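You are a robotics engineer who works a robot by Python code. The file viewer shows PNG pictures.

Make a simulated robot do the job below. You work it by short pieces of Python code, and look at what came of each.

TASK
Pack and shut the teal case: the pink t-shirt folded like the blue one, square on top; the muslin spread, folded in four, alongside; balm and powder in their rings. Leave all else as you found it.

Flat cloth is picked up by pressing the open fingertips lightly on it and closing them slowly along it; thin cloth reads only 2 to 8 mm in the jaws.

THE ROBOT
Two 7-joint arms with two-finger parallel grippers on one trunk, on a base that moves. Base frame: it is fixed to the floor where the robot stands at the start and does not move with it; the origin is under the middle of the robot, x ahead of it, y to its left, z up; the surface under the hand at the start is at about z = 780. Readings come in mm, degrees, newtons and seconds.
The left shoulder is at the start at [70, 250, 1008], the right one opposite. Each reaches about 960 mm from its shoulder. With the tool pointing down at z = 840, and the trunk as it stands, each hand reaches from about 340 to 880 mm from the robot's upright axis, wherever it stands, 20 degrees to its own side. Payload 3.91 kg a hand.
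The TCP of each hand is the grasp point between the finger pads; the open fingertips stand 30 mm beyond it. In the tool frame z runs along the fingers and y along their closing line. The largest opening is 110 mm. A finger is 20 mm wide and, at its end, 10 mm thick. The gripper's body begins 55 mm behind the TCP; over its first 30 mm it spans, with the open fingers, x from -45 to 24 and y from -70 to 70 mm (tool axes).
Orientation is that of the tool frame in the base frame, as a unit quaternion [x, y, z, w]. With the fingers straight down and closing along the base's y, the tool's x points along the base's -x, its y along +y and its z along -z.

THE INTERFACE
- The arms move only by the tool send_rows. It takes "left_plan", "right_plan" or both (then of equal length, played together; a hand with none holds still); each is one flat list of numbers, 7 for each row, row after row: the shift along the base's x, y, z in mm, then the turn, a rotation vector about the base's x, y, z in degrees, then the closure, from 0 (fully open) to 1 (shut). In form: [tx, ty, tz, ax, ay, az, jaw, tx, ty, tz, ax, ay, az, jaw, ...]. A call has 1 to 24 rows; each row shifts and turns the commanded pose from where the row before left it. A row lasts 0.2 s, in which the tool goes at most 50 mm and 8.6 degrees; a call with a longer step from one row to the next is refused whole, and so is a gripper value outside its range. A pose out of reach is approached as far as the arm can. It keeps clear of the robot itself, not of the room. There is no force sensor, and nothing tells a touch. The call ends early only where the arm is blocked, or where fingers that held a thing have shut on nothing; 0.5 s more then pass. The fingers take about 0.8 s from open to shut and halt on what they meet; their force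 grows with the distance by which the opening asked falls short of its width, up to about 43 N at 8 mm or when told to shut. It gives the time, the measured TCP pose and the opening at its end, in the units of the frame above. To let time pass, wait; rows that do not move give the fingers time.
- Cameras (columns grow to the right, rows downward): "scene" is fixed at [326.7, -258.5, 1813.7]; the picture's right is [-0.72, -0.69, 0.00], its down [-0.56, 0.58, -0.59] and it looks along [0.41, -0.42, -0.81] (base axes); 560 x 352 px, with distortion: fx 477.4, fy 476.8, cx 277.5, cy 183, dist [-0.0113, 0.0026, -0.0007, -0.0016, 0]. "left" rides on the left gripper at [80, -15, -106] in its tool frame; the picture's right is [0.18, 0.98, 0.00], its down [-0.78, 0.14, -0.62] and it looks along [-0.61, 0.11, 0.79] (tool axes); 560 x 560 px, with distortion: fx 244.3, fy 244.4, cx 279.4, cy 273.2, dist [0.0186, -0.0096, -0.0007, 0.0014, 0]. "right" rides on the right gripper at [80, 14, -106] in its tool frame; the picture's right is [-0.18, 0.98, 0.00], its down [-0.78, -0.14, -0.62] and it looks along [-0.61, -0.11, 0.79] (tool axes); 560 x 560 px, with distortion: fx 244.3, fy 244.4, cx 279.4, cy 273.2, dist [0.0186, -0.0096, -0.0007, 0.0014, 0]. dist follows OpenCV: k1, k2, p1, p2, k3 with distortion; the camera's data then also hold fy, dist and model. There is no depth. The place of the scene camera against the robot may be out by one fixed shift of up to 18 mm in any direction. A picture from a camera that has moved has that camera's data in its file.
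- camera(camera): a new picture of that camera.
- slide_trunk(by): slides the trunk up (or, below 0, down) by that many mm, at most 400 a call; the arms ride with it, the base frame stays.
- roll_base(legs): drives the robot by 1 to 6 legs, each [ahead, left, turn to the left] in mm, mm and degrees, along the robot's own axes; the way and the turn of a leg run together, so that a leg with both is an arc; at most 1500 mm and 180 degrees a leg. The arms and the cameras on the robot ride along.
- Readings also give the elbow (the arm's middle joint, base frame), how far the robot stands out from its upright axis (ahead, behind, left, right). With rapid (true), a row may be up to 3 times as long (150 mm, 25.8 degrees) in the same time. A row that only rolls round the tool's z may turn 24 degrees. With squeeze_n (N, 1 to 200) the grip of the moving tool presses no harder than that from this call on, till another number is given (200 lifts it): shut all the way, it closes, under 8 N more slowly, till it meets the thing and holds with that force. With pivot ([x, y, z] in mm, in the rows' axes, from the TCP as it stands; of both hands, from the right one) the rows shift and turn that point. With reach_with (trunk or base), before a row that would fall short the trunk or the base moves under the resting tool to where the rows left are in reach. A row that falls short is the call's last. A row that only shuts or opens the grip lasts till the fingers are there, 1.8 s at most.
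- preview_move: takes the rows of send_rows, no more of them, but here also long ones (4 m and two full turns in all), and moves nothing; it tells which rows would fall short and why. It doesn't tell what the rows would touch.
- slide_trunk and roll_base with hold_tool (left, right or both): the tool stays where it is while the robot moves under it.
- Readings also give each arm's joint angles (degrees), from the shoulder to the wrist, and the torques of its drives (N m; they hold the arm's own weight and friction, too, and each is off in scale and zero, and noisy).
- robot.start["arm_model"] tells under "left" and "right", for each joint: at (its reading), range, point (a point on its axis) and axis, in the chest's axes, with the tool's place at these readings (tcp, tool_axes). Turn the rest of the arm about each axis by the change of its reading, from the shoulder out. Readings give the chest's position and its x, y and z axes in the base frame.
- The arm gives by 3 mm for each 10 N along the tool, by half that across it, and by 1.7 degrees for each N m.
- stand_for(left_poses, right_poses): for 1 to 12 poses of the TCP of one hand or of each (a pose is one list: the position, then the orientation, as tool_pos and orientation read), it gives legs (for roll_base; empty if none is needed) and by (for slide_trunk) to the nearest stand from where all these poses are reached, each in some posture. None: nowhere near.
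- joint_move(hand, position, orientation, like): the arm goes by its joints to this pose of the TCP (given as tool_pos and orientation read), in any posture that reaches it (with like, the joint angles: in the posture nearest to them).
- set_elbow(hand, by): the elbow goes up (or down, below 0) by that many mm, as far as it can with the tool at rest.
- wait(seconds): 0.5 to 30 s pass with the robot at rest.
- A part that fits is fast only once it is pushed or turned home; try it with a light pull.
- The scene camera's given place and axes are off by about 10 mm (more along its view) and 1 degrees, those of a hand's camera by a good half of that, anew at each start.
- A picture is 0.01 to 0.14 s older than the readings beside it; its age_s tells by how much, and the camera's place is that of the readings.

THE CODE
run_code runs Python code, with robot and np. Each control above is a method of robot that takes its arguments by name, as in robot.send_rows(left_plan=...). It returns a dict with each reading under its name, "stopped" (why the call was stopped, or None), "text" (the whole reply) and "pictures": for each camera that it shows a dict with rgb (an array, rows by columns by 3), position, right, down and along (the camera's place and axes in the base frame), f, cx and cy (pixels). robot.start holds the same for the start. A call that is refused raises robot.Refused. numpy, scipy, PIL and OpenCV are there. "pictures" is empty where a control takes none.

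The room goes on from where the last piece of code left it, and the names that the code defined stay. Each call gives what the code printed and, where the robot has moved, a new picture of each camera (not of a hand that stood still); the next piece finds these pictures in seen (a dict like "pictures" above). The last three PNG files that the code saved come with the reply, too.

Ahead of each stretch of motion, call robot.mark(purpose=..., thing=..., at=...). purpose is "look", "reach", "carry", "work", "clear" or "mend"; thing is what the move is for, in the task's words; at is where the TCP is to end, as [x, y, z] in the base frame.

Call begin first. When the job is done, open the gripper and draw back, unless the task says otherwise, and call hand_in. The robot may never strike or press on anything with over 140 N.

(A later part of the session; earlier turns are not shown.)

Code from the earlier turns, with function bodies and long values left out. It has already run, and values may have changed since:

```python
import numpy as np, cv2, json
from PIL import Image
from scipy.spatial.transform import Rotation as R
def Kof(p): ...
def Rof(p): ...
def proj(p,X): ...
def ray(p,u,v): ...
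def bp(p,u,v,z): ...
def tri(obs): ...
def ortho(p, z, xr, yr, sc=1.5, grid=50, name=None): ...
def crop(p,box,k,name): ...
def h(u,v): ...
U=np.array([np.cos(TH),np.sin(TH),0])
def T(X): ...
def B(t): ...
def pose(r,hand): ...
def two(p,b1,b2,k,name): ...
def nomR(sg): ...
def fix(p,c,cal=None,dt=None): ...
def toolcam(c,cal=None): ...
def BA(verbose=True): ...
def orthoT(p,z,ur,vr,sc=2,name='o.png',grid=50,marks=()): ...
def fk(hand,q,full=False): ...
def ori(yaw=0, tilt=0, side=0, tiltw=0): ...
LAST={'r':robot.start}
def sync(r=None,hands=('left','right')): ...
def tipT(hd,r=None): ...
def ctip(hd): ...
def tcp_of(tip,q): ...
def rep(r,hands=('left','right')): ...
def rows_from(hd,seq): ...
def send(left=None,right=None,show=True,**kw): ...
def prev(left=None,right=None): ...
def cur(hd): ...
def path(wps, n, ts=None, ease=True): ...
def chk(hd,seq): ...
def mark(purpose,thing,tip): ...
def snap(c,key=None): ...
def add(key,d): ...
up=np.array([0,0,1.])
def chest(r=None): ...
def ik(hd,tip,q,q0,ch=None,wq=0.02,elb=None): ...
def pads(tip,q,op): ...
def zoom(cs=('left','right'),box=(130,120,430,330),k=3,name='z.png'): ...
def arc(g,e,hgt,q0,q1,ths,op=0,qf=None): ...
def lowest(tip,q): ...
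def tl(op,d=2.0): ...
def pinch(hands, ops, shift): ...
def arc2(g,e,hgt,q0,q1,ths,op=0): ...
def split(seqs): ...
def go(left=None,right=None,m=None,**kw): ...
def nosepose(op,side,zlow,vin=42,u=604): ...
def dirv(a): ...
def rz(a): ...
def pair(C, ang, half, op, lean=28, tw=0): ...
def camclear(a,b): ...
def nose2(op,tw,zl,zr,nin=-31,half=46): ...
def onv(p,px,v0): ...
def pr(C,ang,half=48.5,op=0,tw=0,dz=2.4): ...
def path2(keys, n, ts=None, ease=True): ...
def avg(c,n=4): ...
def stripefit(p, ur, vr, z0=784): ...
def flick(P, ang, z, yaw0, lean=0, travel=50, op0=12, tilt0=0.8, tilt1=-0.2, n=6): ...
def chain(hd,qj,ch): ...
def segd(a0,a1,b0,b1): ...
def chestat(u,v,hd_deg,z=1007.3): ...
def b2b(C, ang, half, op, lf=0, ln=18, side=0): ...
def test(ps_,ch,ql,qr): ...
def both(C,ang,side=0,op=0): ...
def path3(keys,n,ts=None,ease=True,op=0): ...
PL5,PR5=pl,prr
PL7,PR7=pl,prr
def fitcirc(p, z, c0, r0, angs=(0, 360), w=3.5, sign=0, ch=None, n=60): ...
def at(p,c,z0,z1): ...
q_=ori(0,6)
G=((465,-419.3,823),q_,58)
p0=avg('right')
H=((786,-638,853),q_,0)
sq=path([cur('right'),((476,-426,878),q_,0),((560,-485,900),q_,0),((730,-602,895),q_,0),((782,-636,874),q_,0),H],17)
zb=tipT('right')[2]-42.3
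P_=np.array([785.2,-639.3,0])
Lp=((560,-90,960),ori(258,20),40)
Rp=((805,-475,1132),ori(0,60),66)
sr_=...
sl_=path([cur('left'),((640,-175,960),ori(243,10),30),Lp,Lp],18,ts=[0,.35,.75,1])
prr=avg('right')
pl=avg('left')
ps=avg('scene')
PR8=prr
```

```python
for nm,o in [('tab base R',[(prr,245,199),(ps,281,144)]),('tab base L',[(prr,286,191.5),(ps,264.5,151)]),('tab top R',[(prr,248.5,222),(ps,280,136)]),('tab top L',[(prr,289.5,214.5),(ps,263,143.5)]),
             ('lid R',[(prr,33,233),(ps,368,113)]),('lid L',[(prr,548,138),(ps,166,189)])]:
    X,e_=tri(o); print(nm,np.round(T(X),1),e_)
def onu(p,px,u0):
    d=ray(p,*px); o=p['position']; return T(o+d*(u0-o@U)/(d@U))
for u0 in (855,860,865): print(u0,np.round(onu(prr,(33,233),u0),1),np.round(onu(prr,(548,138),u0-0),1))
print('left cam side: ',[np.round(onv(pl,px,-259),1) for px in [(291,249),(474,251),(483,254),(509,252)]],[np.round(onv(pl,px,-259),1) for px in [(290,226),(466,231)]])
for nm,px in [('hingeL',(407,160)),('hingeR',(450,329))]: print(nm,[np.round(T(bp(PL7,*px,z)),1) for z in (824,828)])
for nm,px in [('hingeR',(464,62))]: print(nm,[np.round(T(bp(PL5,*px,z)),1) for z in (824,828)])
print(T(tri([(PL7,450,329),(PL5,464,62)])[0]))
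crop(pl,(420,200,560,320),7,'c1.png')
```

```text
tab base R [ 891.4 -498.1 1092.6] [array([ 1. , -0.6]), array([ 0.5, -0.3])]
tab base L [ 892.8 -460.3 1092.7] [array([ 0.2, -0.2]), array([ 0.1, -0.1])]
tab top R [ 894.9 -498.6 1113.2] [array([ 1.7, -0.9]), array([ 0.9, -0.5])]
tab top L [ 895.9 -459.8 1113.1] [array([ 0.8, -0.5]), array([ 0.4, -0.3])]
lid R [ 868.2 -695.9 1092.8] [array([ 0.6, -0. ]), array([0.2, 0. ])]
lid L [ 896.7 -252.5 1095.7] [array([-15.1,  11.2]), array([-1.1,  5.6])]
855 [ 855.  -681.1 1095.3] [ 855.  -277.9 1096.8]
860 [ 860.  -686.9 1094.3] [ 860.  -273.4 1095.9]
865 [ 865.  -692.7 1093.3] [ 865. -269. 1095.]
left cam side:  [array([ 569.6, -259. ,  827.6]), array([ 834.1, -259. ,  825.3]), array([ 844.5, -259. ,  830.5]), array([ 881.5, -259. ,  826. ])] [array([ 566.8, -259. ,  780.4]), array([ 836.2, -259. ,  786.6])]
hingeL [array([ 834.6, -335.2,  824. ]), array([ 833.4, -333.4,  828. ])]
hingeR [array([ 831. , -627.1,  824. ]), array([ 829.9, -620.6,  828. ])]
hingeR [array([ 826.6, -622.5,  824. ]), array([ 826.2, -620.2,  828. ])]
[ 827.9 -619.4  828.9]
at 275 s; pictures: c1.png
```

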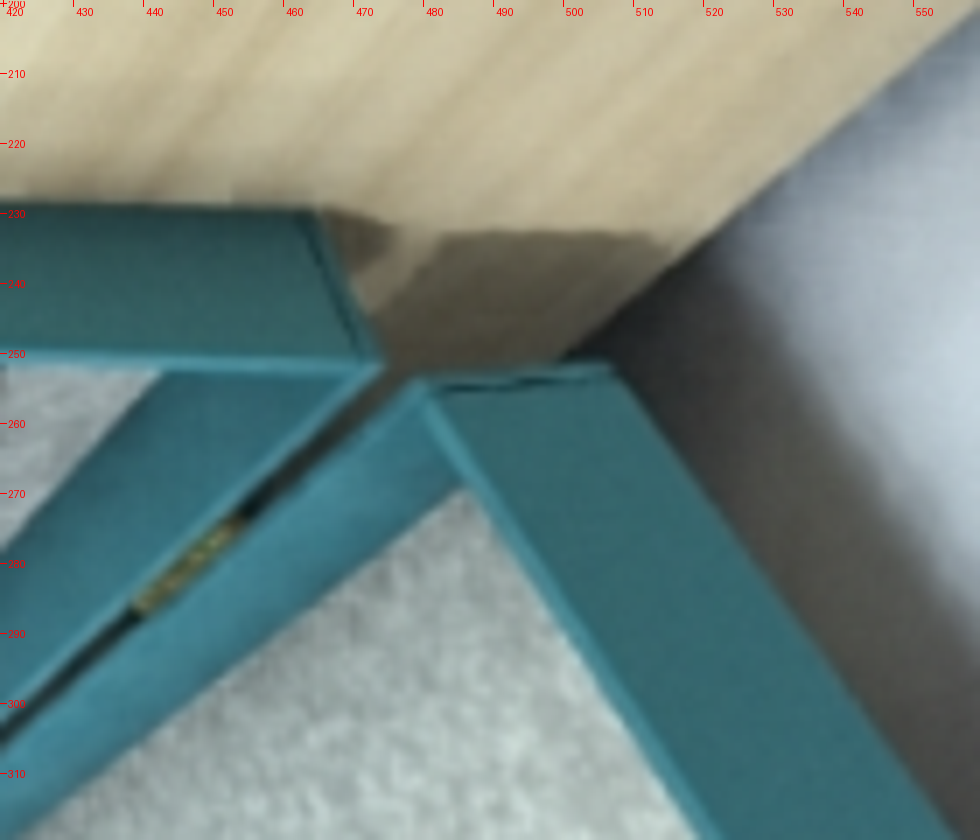

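```python
crop(prr,(440,280,560,460),5,'c1.png')
print('cabinet underside at wall',[np.round(onu(prr,px,922)) for px in [(510,393),(555,388)]])
HG=np.array([832,-478,826.5]); AL=-1.15; PV0=np.array([896.5,-479.3,1106])
def lidpose(phi,tilt,op=0,s=7):
    ax=rz(AL).apply([0,1,0]); P=HG+R.from_rotvec(-np.radians(phi)*ax).apply(PV0-HG)
    d=rz(AL).apply([np.sin(np.radians(tilt)),0,-np.cos(np.radians(tilt))])
    return (P+s*d,rz(AL)*ori(0,tilt),op)
r0=LAST['r']; qR=np.array(r0['right_joint angles']); ch=chest()
for phi,tl in [(0,55),(25,52),(50,49),(75,46),(98,42),(98,52)]:
    t_,qq,_=lidpose(phi,tl); qR,er,eR=ik('right',t_,qq,qR,ch); print(phi,tl,np.round(t_),np.round(qR),er,np.round(eR),lowest(t_,qq))
```

```text
cabinet underside at wall [array([ 922., -257., 1337.]), array([ 922., -213., 1336.])]
0 55 [ 902. -479. 1102.] [ 117.   -5. -105.   48. -103.   60. -122.] 0.0 [ 457. -731. 1182.] 1081.9
25 52 [ 778. -477. 1103.] [ 125.    5. -104.   78. -103.   69. -105.] 0.0 [ 424. -797. 1236.] 1090.8
50 49 [ 665. -475. 1051.] [ 129.    9. -103.  100. -103.   75.  -89.] 0.0 [ 406. -825. 1254.] 1047.2
75 46 [ 584. -473.  956.] [ 126.    8. -105.  115. -107.   77.  -72.] 0.0 [ 420. -817. 1238.] 960.6
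98 42 [ 551. -472.  846.] [ 117.    4. -111.  120. -116.   77.  -61.] 0.0 [ 454. -792. 1186.] 861.5
98 52 [ 552. -472.  847.] [ 118.    0. -115.  123. -126.   82.  -52.] 0.0 [ 456. -769. 1187.] 835.2
at 275 s; pictures: c1.png
```

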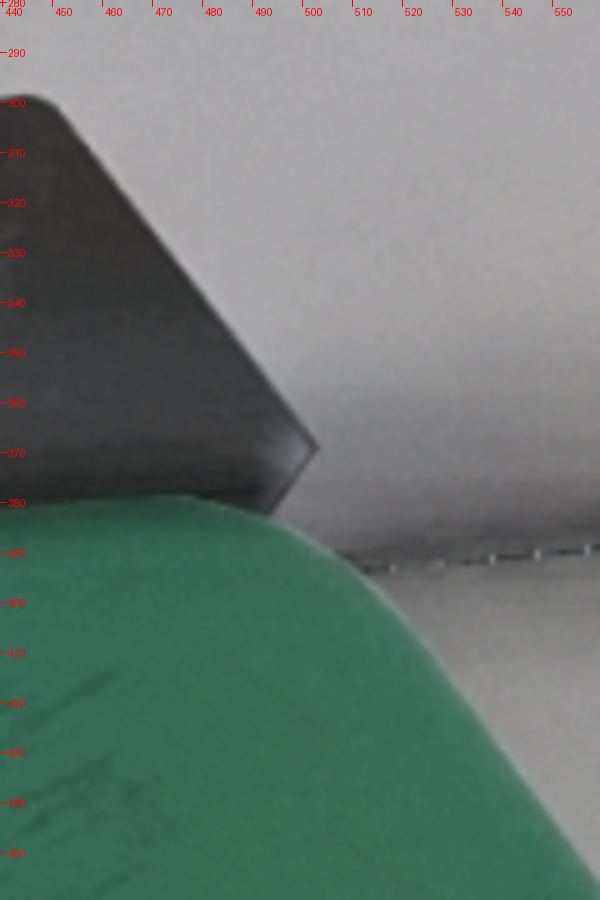

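```python
t_,qq,_=lidpose(0,55); t_=t_+[0,-1.5,0.5]
sq=path([cur('right'),((872,-480,1122),qq,58),(t_,qq,56)],7)
r=go(None,sq,m=('reach','lid of the teal case',t_))
prr=avg('right'); ps=avg('scene',6)
crop(prr,(190,160,350,290),6,'c1.png'); crop(ps,(240,110,320,180),11,'c2.png')
for nm,o in [('tab base R',[(PR8,245,199)]),('tab top R',[(PR8,248.5,222)])]: pass
print([np.round(proj(prr,B(np.array(x))),1) for x in [(891.4,-498.1,1092.6),(892.8,-460.3,1092.7),(894.9,-498.6,1113.2),(895.9,-459.8,1113.1)]])
```

```text
every row is in reach
right tip [ 902.3 -479.4 1103. ] err [0.1 1.5 0.5] rot [ 0.1 -0.1 -0.2] open 55.6 q [117.4, -5.0, -105.5, 48.6, -102.5, 60.5, -121.7] tq [26.6, 3.65, 6.19, -4.58, -0.69, -0.48, 0.14]
[array([227.3, 223.3]), array([294.2, 211.9]), array([234.4, 259.8]), array([300.9, 249. ])]
at 277 s; pictures: scene, right, c1.png, c2.png
```

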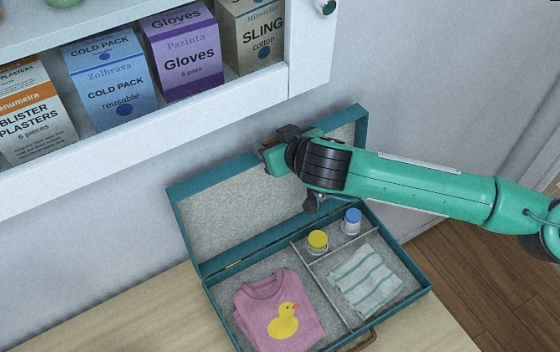

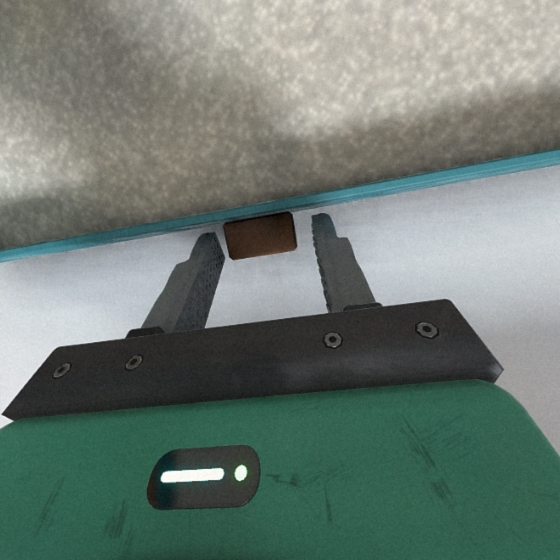

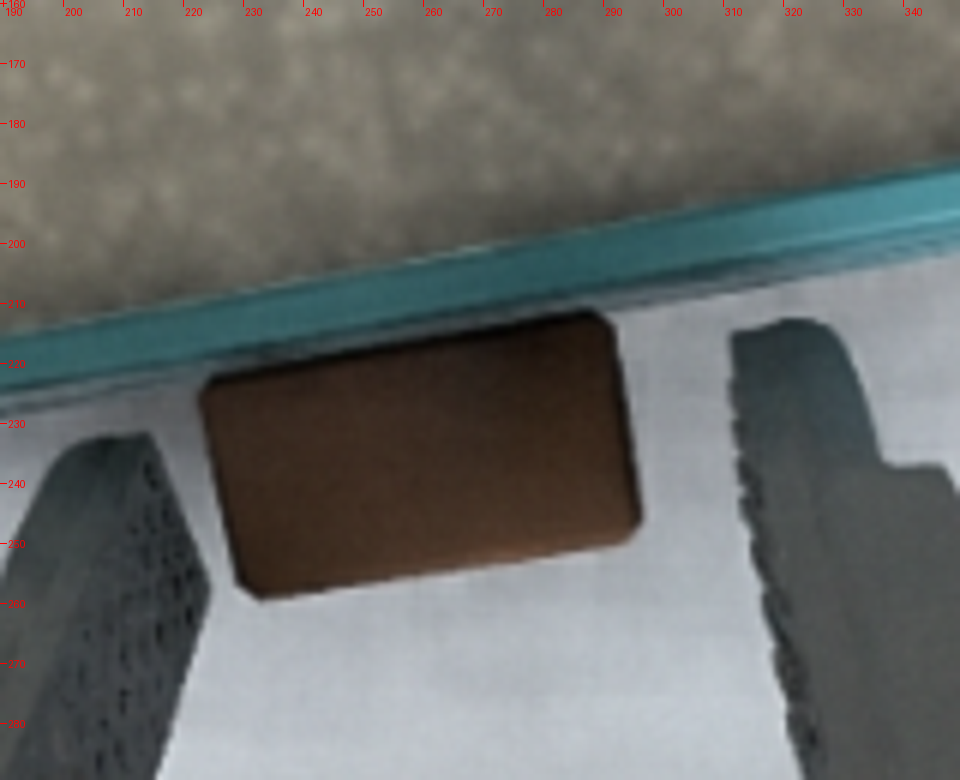

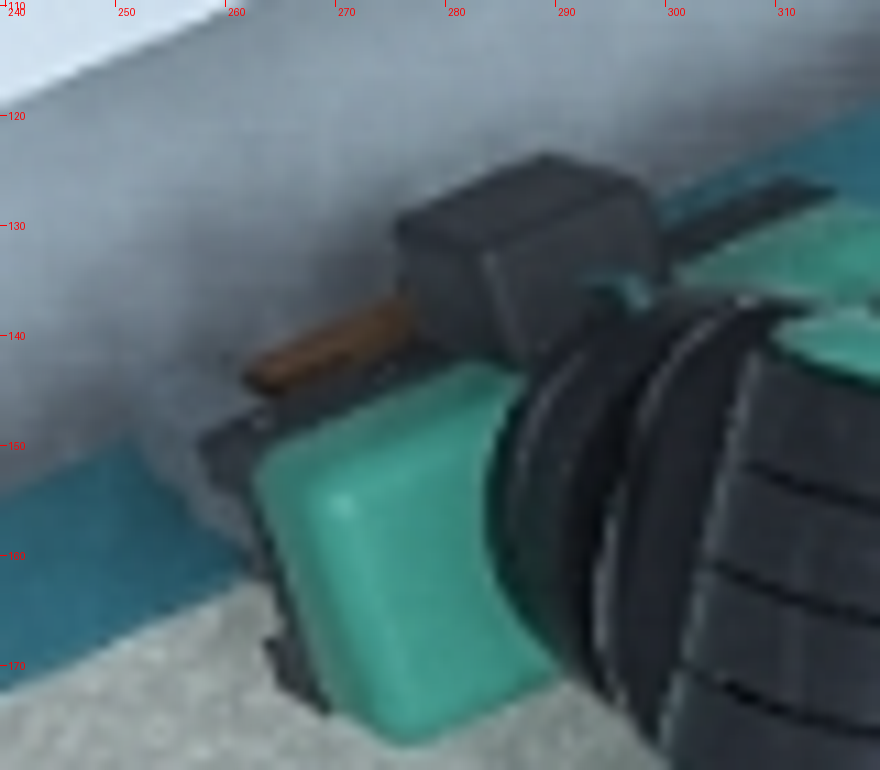

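```python
for nm,o in [('base R',[(PR8,244.3,198.7),(prr,222.3,222.8)]),('base L',[(PR8,286,191),(prr,291.3,210.3)]),('top R',[(PR8,248.3,222),(prr,229.3,260.5)]),('top L',[(PR8,289.8,214.6),(prr,297,249)])]:
    X,e_=tri(o); print(nm,np.round(T(X),1),e_)
for u0 in (888,892,896): print(u0,np.round(onu(prr,(222.3,222.8),u0),1),np.round(onu(prr,(291.3,210.3),u0),1),np.round(onu(PR8,(244.3,198.7),u0),1),np.round(onu(PR8,(286,191),u0),1), np.round(onu(prr,(263,255),u0+3),1))
```

```text
base R [ 883.1 -498.1 1093.7] [array([-0.1, -0.4]), array([0.1, 0.6])]
base L [ 783.5 -456.8 1111.9] [array([-0.2,  0.3]), array([ 1.1, -1.5])]
top R [ 890.3 -499.9 1113.7] [array([-0.3, -0.4]), array([0.5, 0.7])]
top L [ 905.2 -461.5 1112.6] [array([-0.9, -0. ]), array([1.5, 0.1])]
888 [ 888.  -499.7 1092.5] [ 888.  -461.5 1092.5] [ 888.  -499.1 1093.2] [ 888.  -460.3 1093.3] [ 891.  -480.8 1113.2]
892 [ 892.  -501.1 1091.7] [ 892.  -461.7 1091.7] [ 892.  -499.9 1092.5] [ 892.  -460.4 1092.6] [ 895.  -481.5 1113.1]
896 [ 896.  -502.4 1091. ] [ 896.  -461.9 1091. ] [ 896.  -500.7 1091.8] [ 896.  -460.5 1091.8] [ 899.  -482.3 1113. ]
at 277 s; pictures: none, as the robot has not moved
```

```python
PV0=np.array([897.7,-481.3,1106.7]); HG=np.array([832,-480,826.5]); CV=np.array([0,-1.4,-0.3])
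def lp(phi,op=0):
    t_,qq,_=lidpose(phi,55-11*phi/98,op,s=8.5); return (t_+CV,qq,op)
mark('reach','lid of the teal case',lp(0)[0])
r=send(None,[lp(0,48),lp(0,0)],squeeze_n=15)
assert 36<r['right_opening']<43
r=go(None,[lp(p) for p in (1.5,4,8,13,19,25,31)],m=('work','lid of the teal case',lp(98)[0]))
prr=avg('right'); crop(prr,(190,160,350,290),6,'c1.png')
```

```text
right tip [ 904.9 -481.  1101.7] err [0.2 1.9 0.2] rot [ 0.2  0.1 -0.1] open 39.8 q [117.2, -5.0, -105.4, 48.1, -102.4, 60.3, -122.2] tq [26.43, 3.79, 6.36, -4.0, -0.48, -0.26, 0.09]
every row is in reach
right tip [ 749.6 -477.5 1092.8] err [-1.   2.2 -2.1] rot [ 0.1 -0.3  0.2] open 39.8 q [128.0, 6.4, -105.3, 84.6, -102.3, 69.3, -100.1] tq [24.1, 5.62, 9.25, -7.11, -1.13, 0.54, 0.13]
at 281 s; pictures: scene, right, c1.png
```

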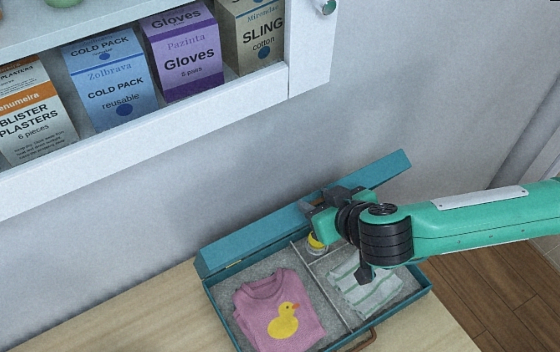

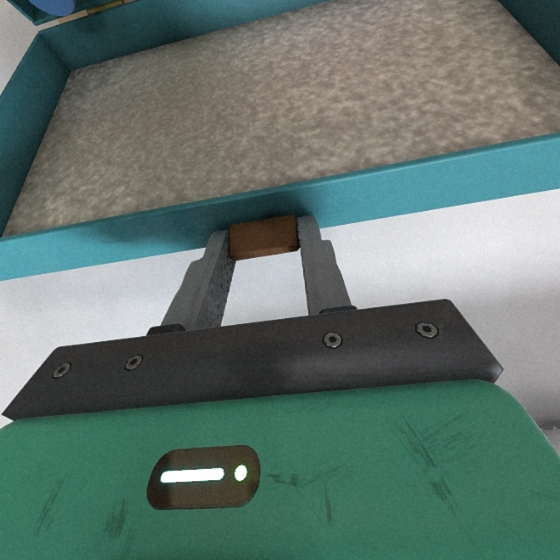

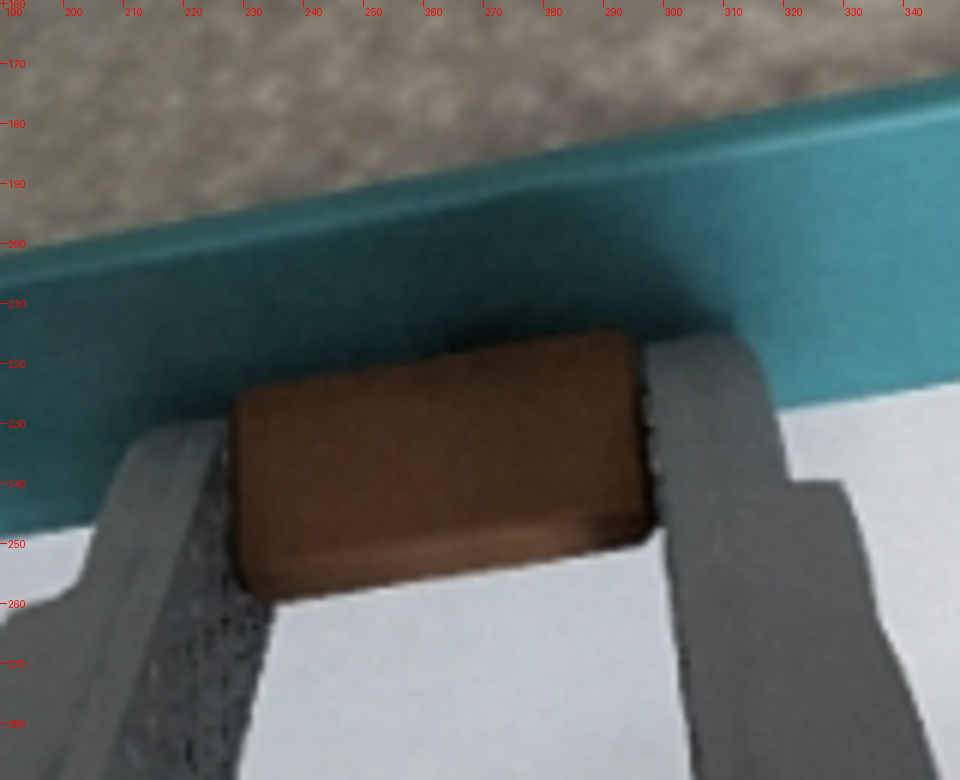

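```python
def lp2(phi,dr,op=0):
    t_,qq,_=lp(phi,op); a_=np.radians(103.2-phi); return (t_+dr*np.array([-np.cos(a_),0,np.sin(a_)])+[0,-0.5,0],qq,op)
r=go(None,[lp2(p,d) for p,d in ((35,-1),(41,-2),(47,-2.5),(53,-2.5),(59,-2.5),(65,-2.5),(70,-2.5))],m=('work','lid of the teal case',lp(98)[0]))
prr=avg('right'); crop(prr,(190,160,350,290),6,'c1.png'); pl=avg('left'); crop(pl,(260,200,520,400),3.5,'c2.png')
```

```text
every row is in reach
right tip [ 598.3 -475.1  976.4] err [-1.2  2.1 -0.2] rot [ 0.3 -0.5  0.2] open 40.0 q [128.9, 8.3, -106.4, 113.6, -106.2, 74.7, -73.5] tq [18.94, 5.26, 6.97, -4.8, -0.17, 1.05, 0.08]
at 283 s; pictures: scene, right, c1.png, c2.png
```

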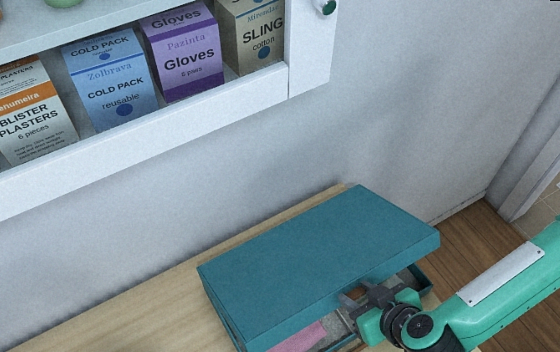

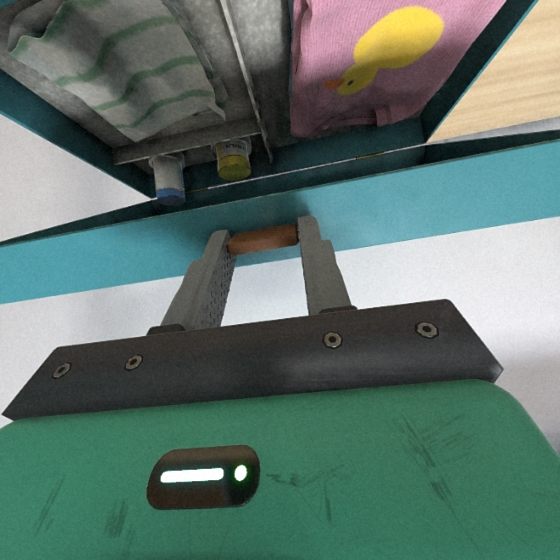

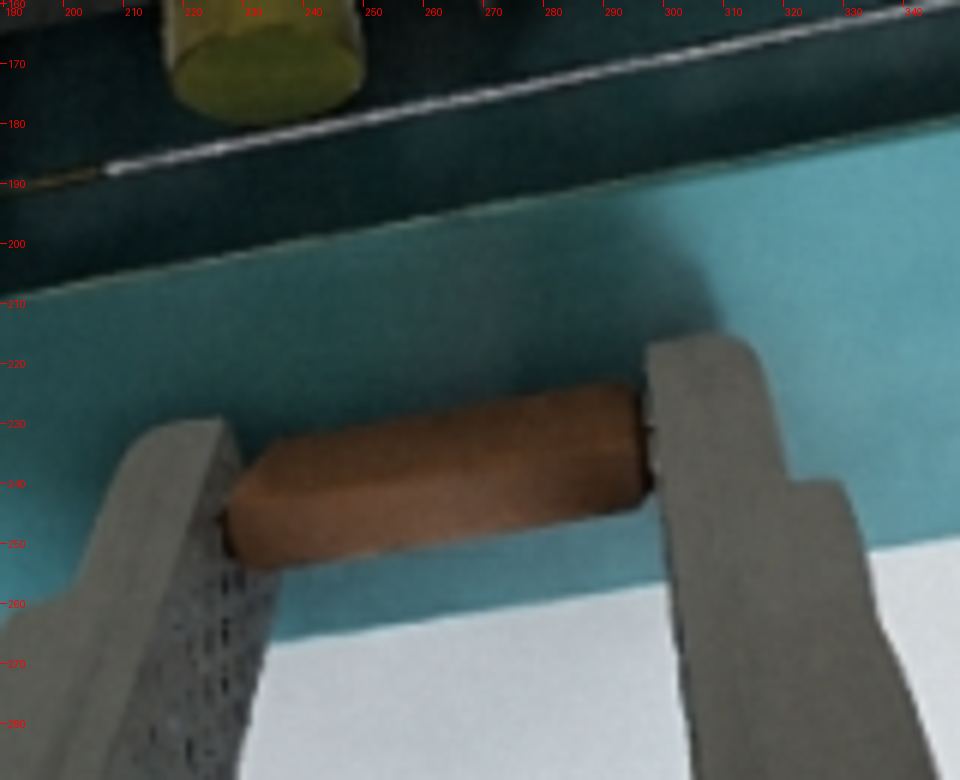

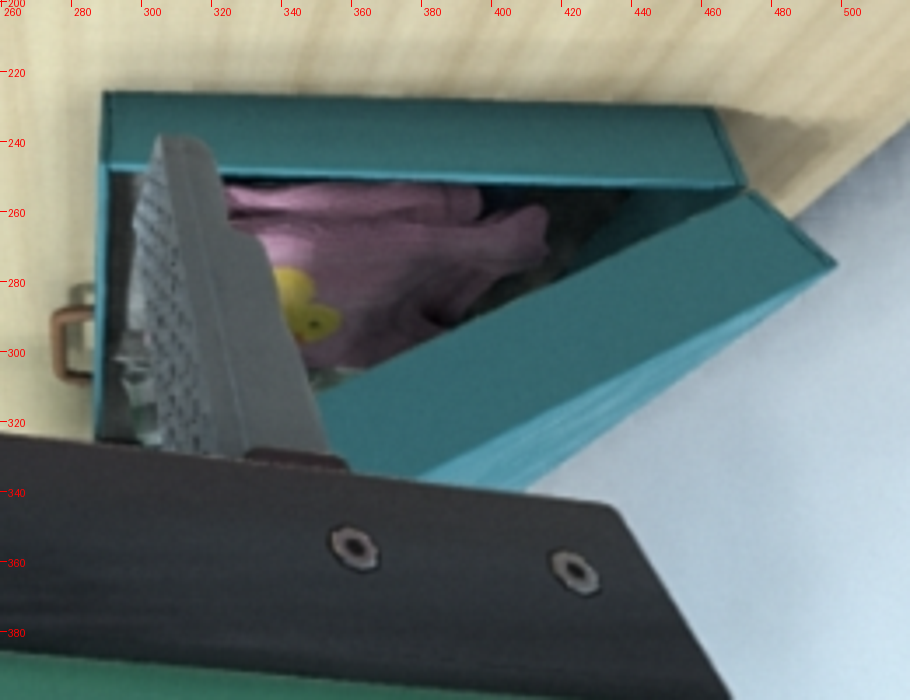

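```python
r=go(None,[lp2(p,-2) for p in (74,79,84,88,91.5,94,96,97.2,98)],m=('work','lid of the teal case',lp(98)[0]))
prr=avg('right'); crop(prr,(120,110,420,300),3.4,'c1.png'); pl=avg('left'); crop(pl,(260,200,520,400),3.5,'c2.png')
```

```text
every row is in reach
right tip [ 550.5 -475.   846.6] err [-2.9  1.2  0.6] rot [ 0.2 -0.5  0.4] open 40.0 q [120.1, 2.3, -113.8, 121.6, -117.3, 75.4, -57.0] tq [19.35, 5.36, 6.68, -4.45, -0.67, 0.94, 0.14]
at 285 s; pictures: scene, right, c1.png, c2.png
```

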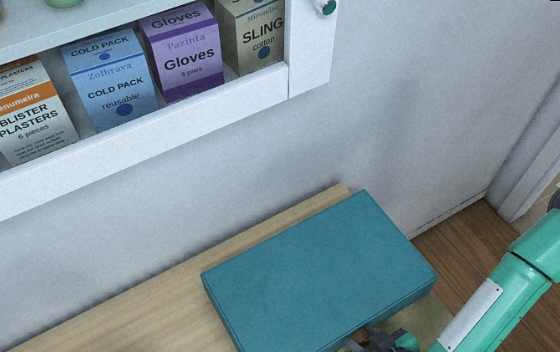

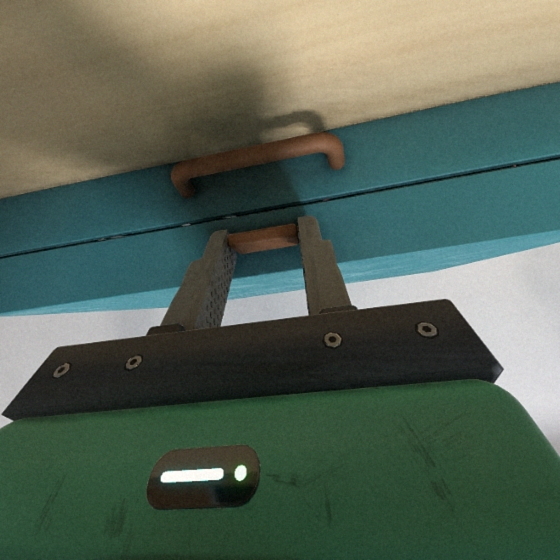

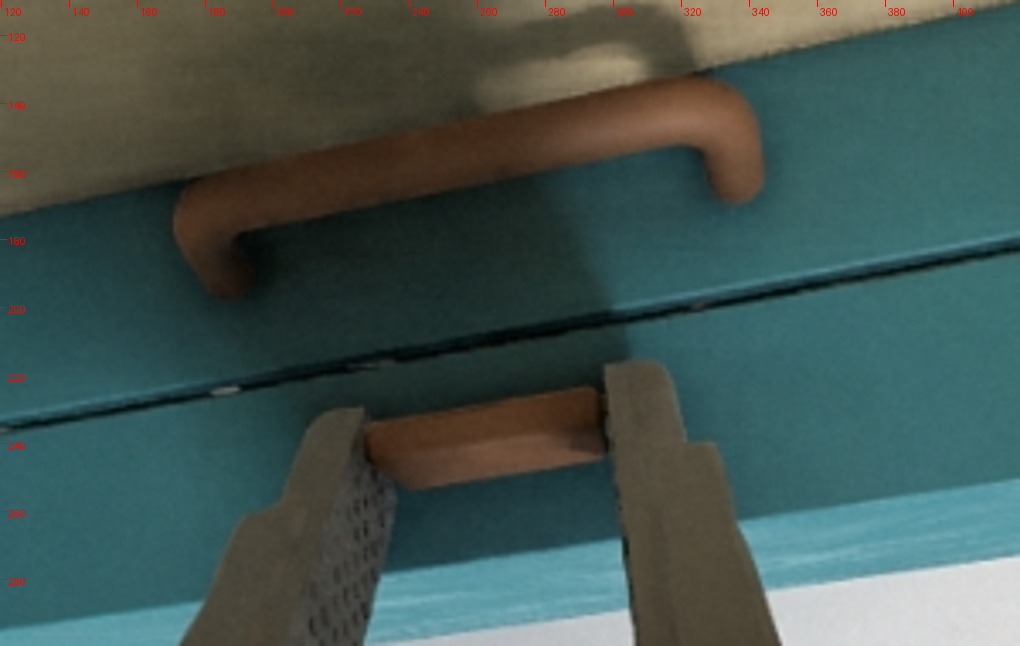

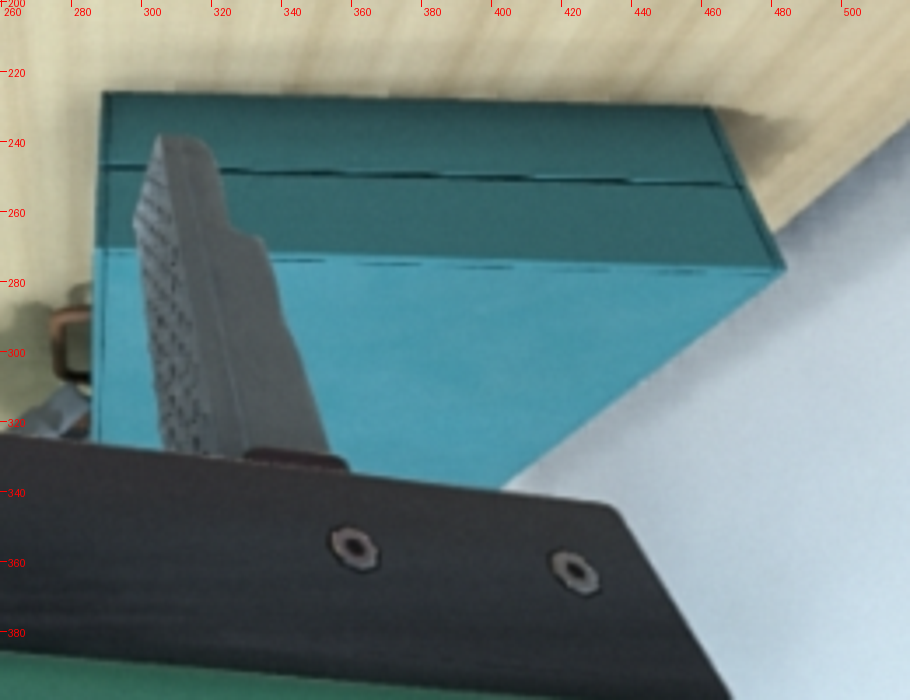

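```python
t_,qq,_=cur('right'); t2=t_+[-2,0,-3]
mark('work','lid of the teal case',t2)
r=send(None,[(t2,qq,0)])
pA=avg('right'); crop(pA,(120,110,420,300),3.4,'c1.png')
d_=np.array([-np.sin(np.radians(44)),0,np.cos(np.radians(44))])
E=((500,-520,960),ori(0,28),80)
sq=[(t2+[0,0,1.5],qq,58),(t2+[0,0,2],qq,62)]+path([(t2+[0,0,2],qq,62),(t2+d_*45,qq,68),E],7)
r=go(None,sq,m=('clear','teal case',E[0]))
prr=avg('right'); pl=avg('left'); crop(pl,(260,200,520,400),3.5,'c2.png'); Image.fromarray(prr['rgb']).resize((1008,1008),Image.BICUBIC).save('h.png')
```

```text
right tip [ 550.2 -475.2  844.9] err [-1.1  1.1  1.9] rot [ 0.1 -0.6  0.3] open 39.8 q [119.9, 2.1, -114.0, 121.6, -117.6, 75.6, -56.7] tq [16.42, 2.74, 5.64, -2.08, 0.12, 0.27, 0.27]
every row is in reach
right tip [ 499.8 -518.9  960. ] err [-0.2  1.1 -0. ] rot [ 0.1 -0.2  0.1] open 80.1 q [127.7, 16.8, -98.8, 122.2, -86.2, 77.9, -79.5] tq [17.24, 1.0, 7.92, -4.63, -0.47, 0.02, 0.11]
at 289 s; pictures: scene, right, c1.png, c2.png, h.png
```

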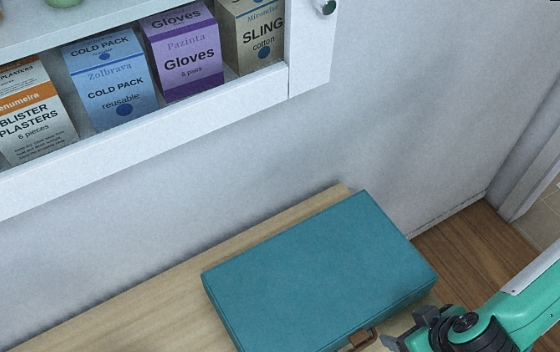

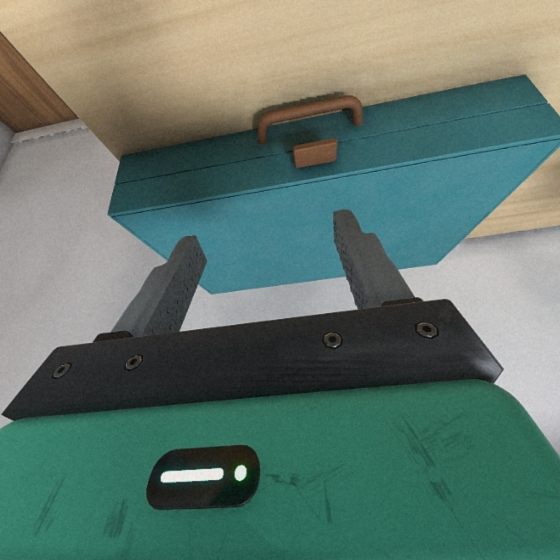

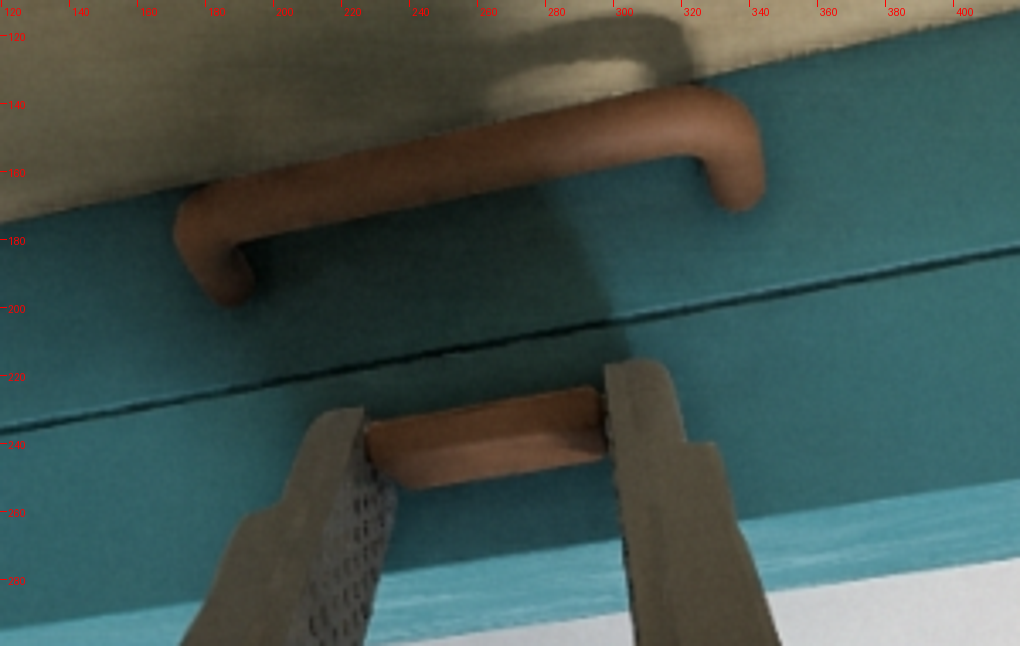

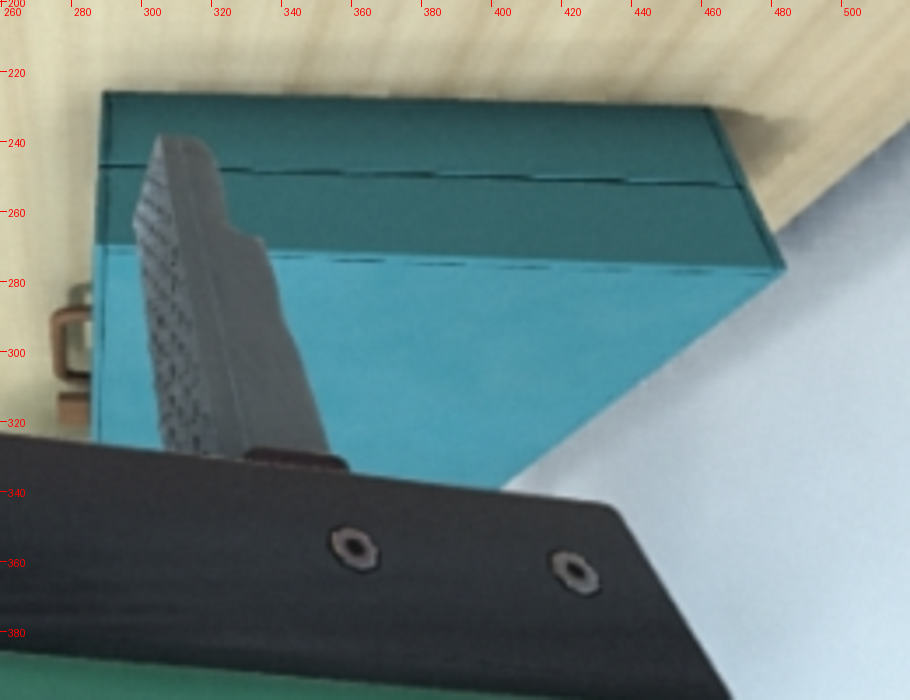

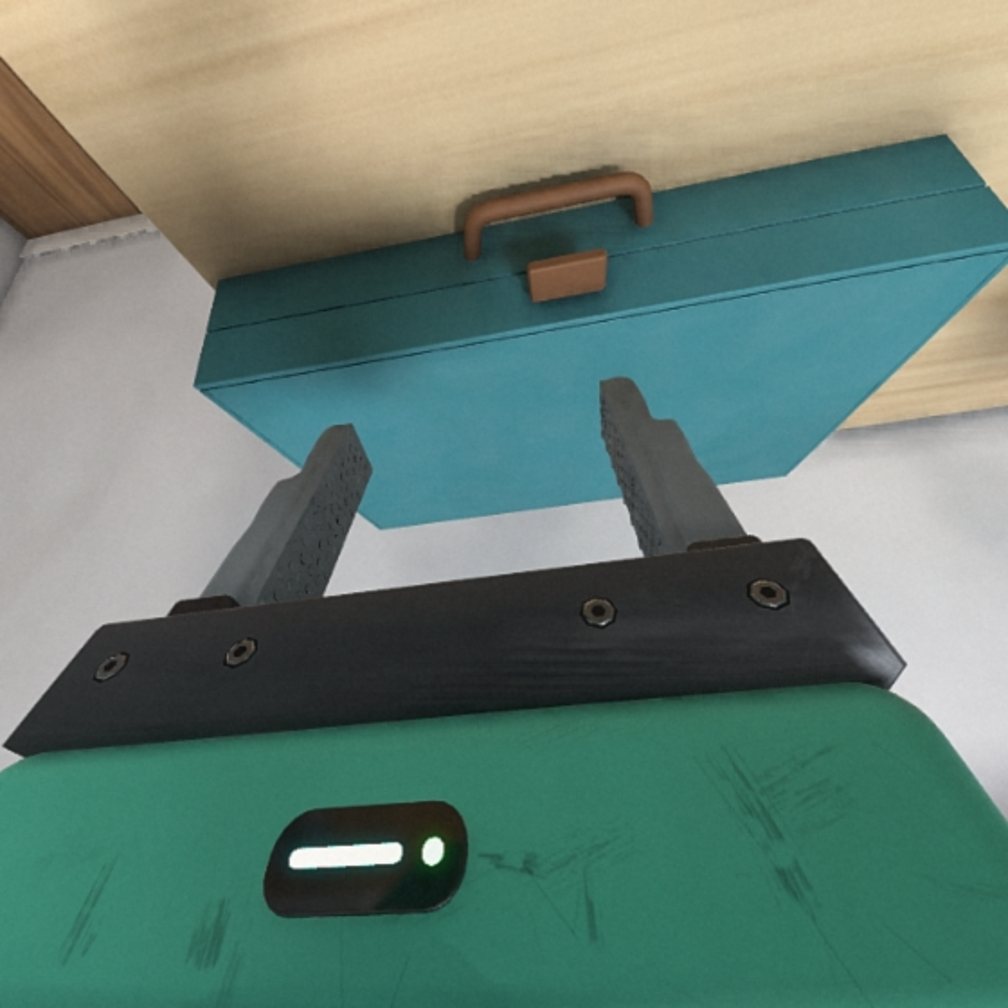

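Request:
hand_in()

```text
Handed in.
```

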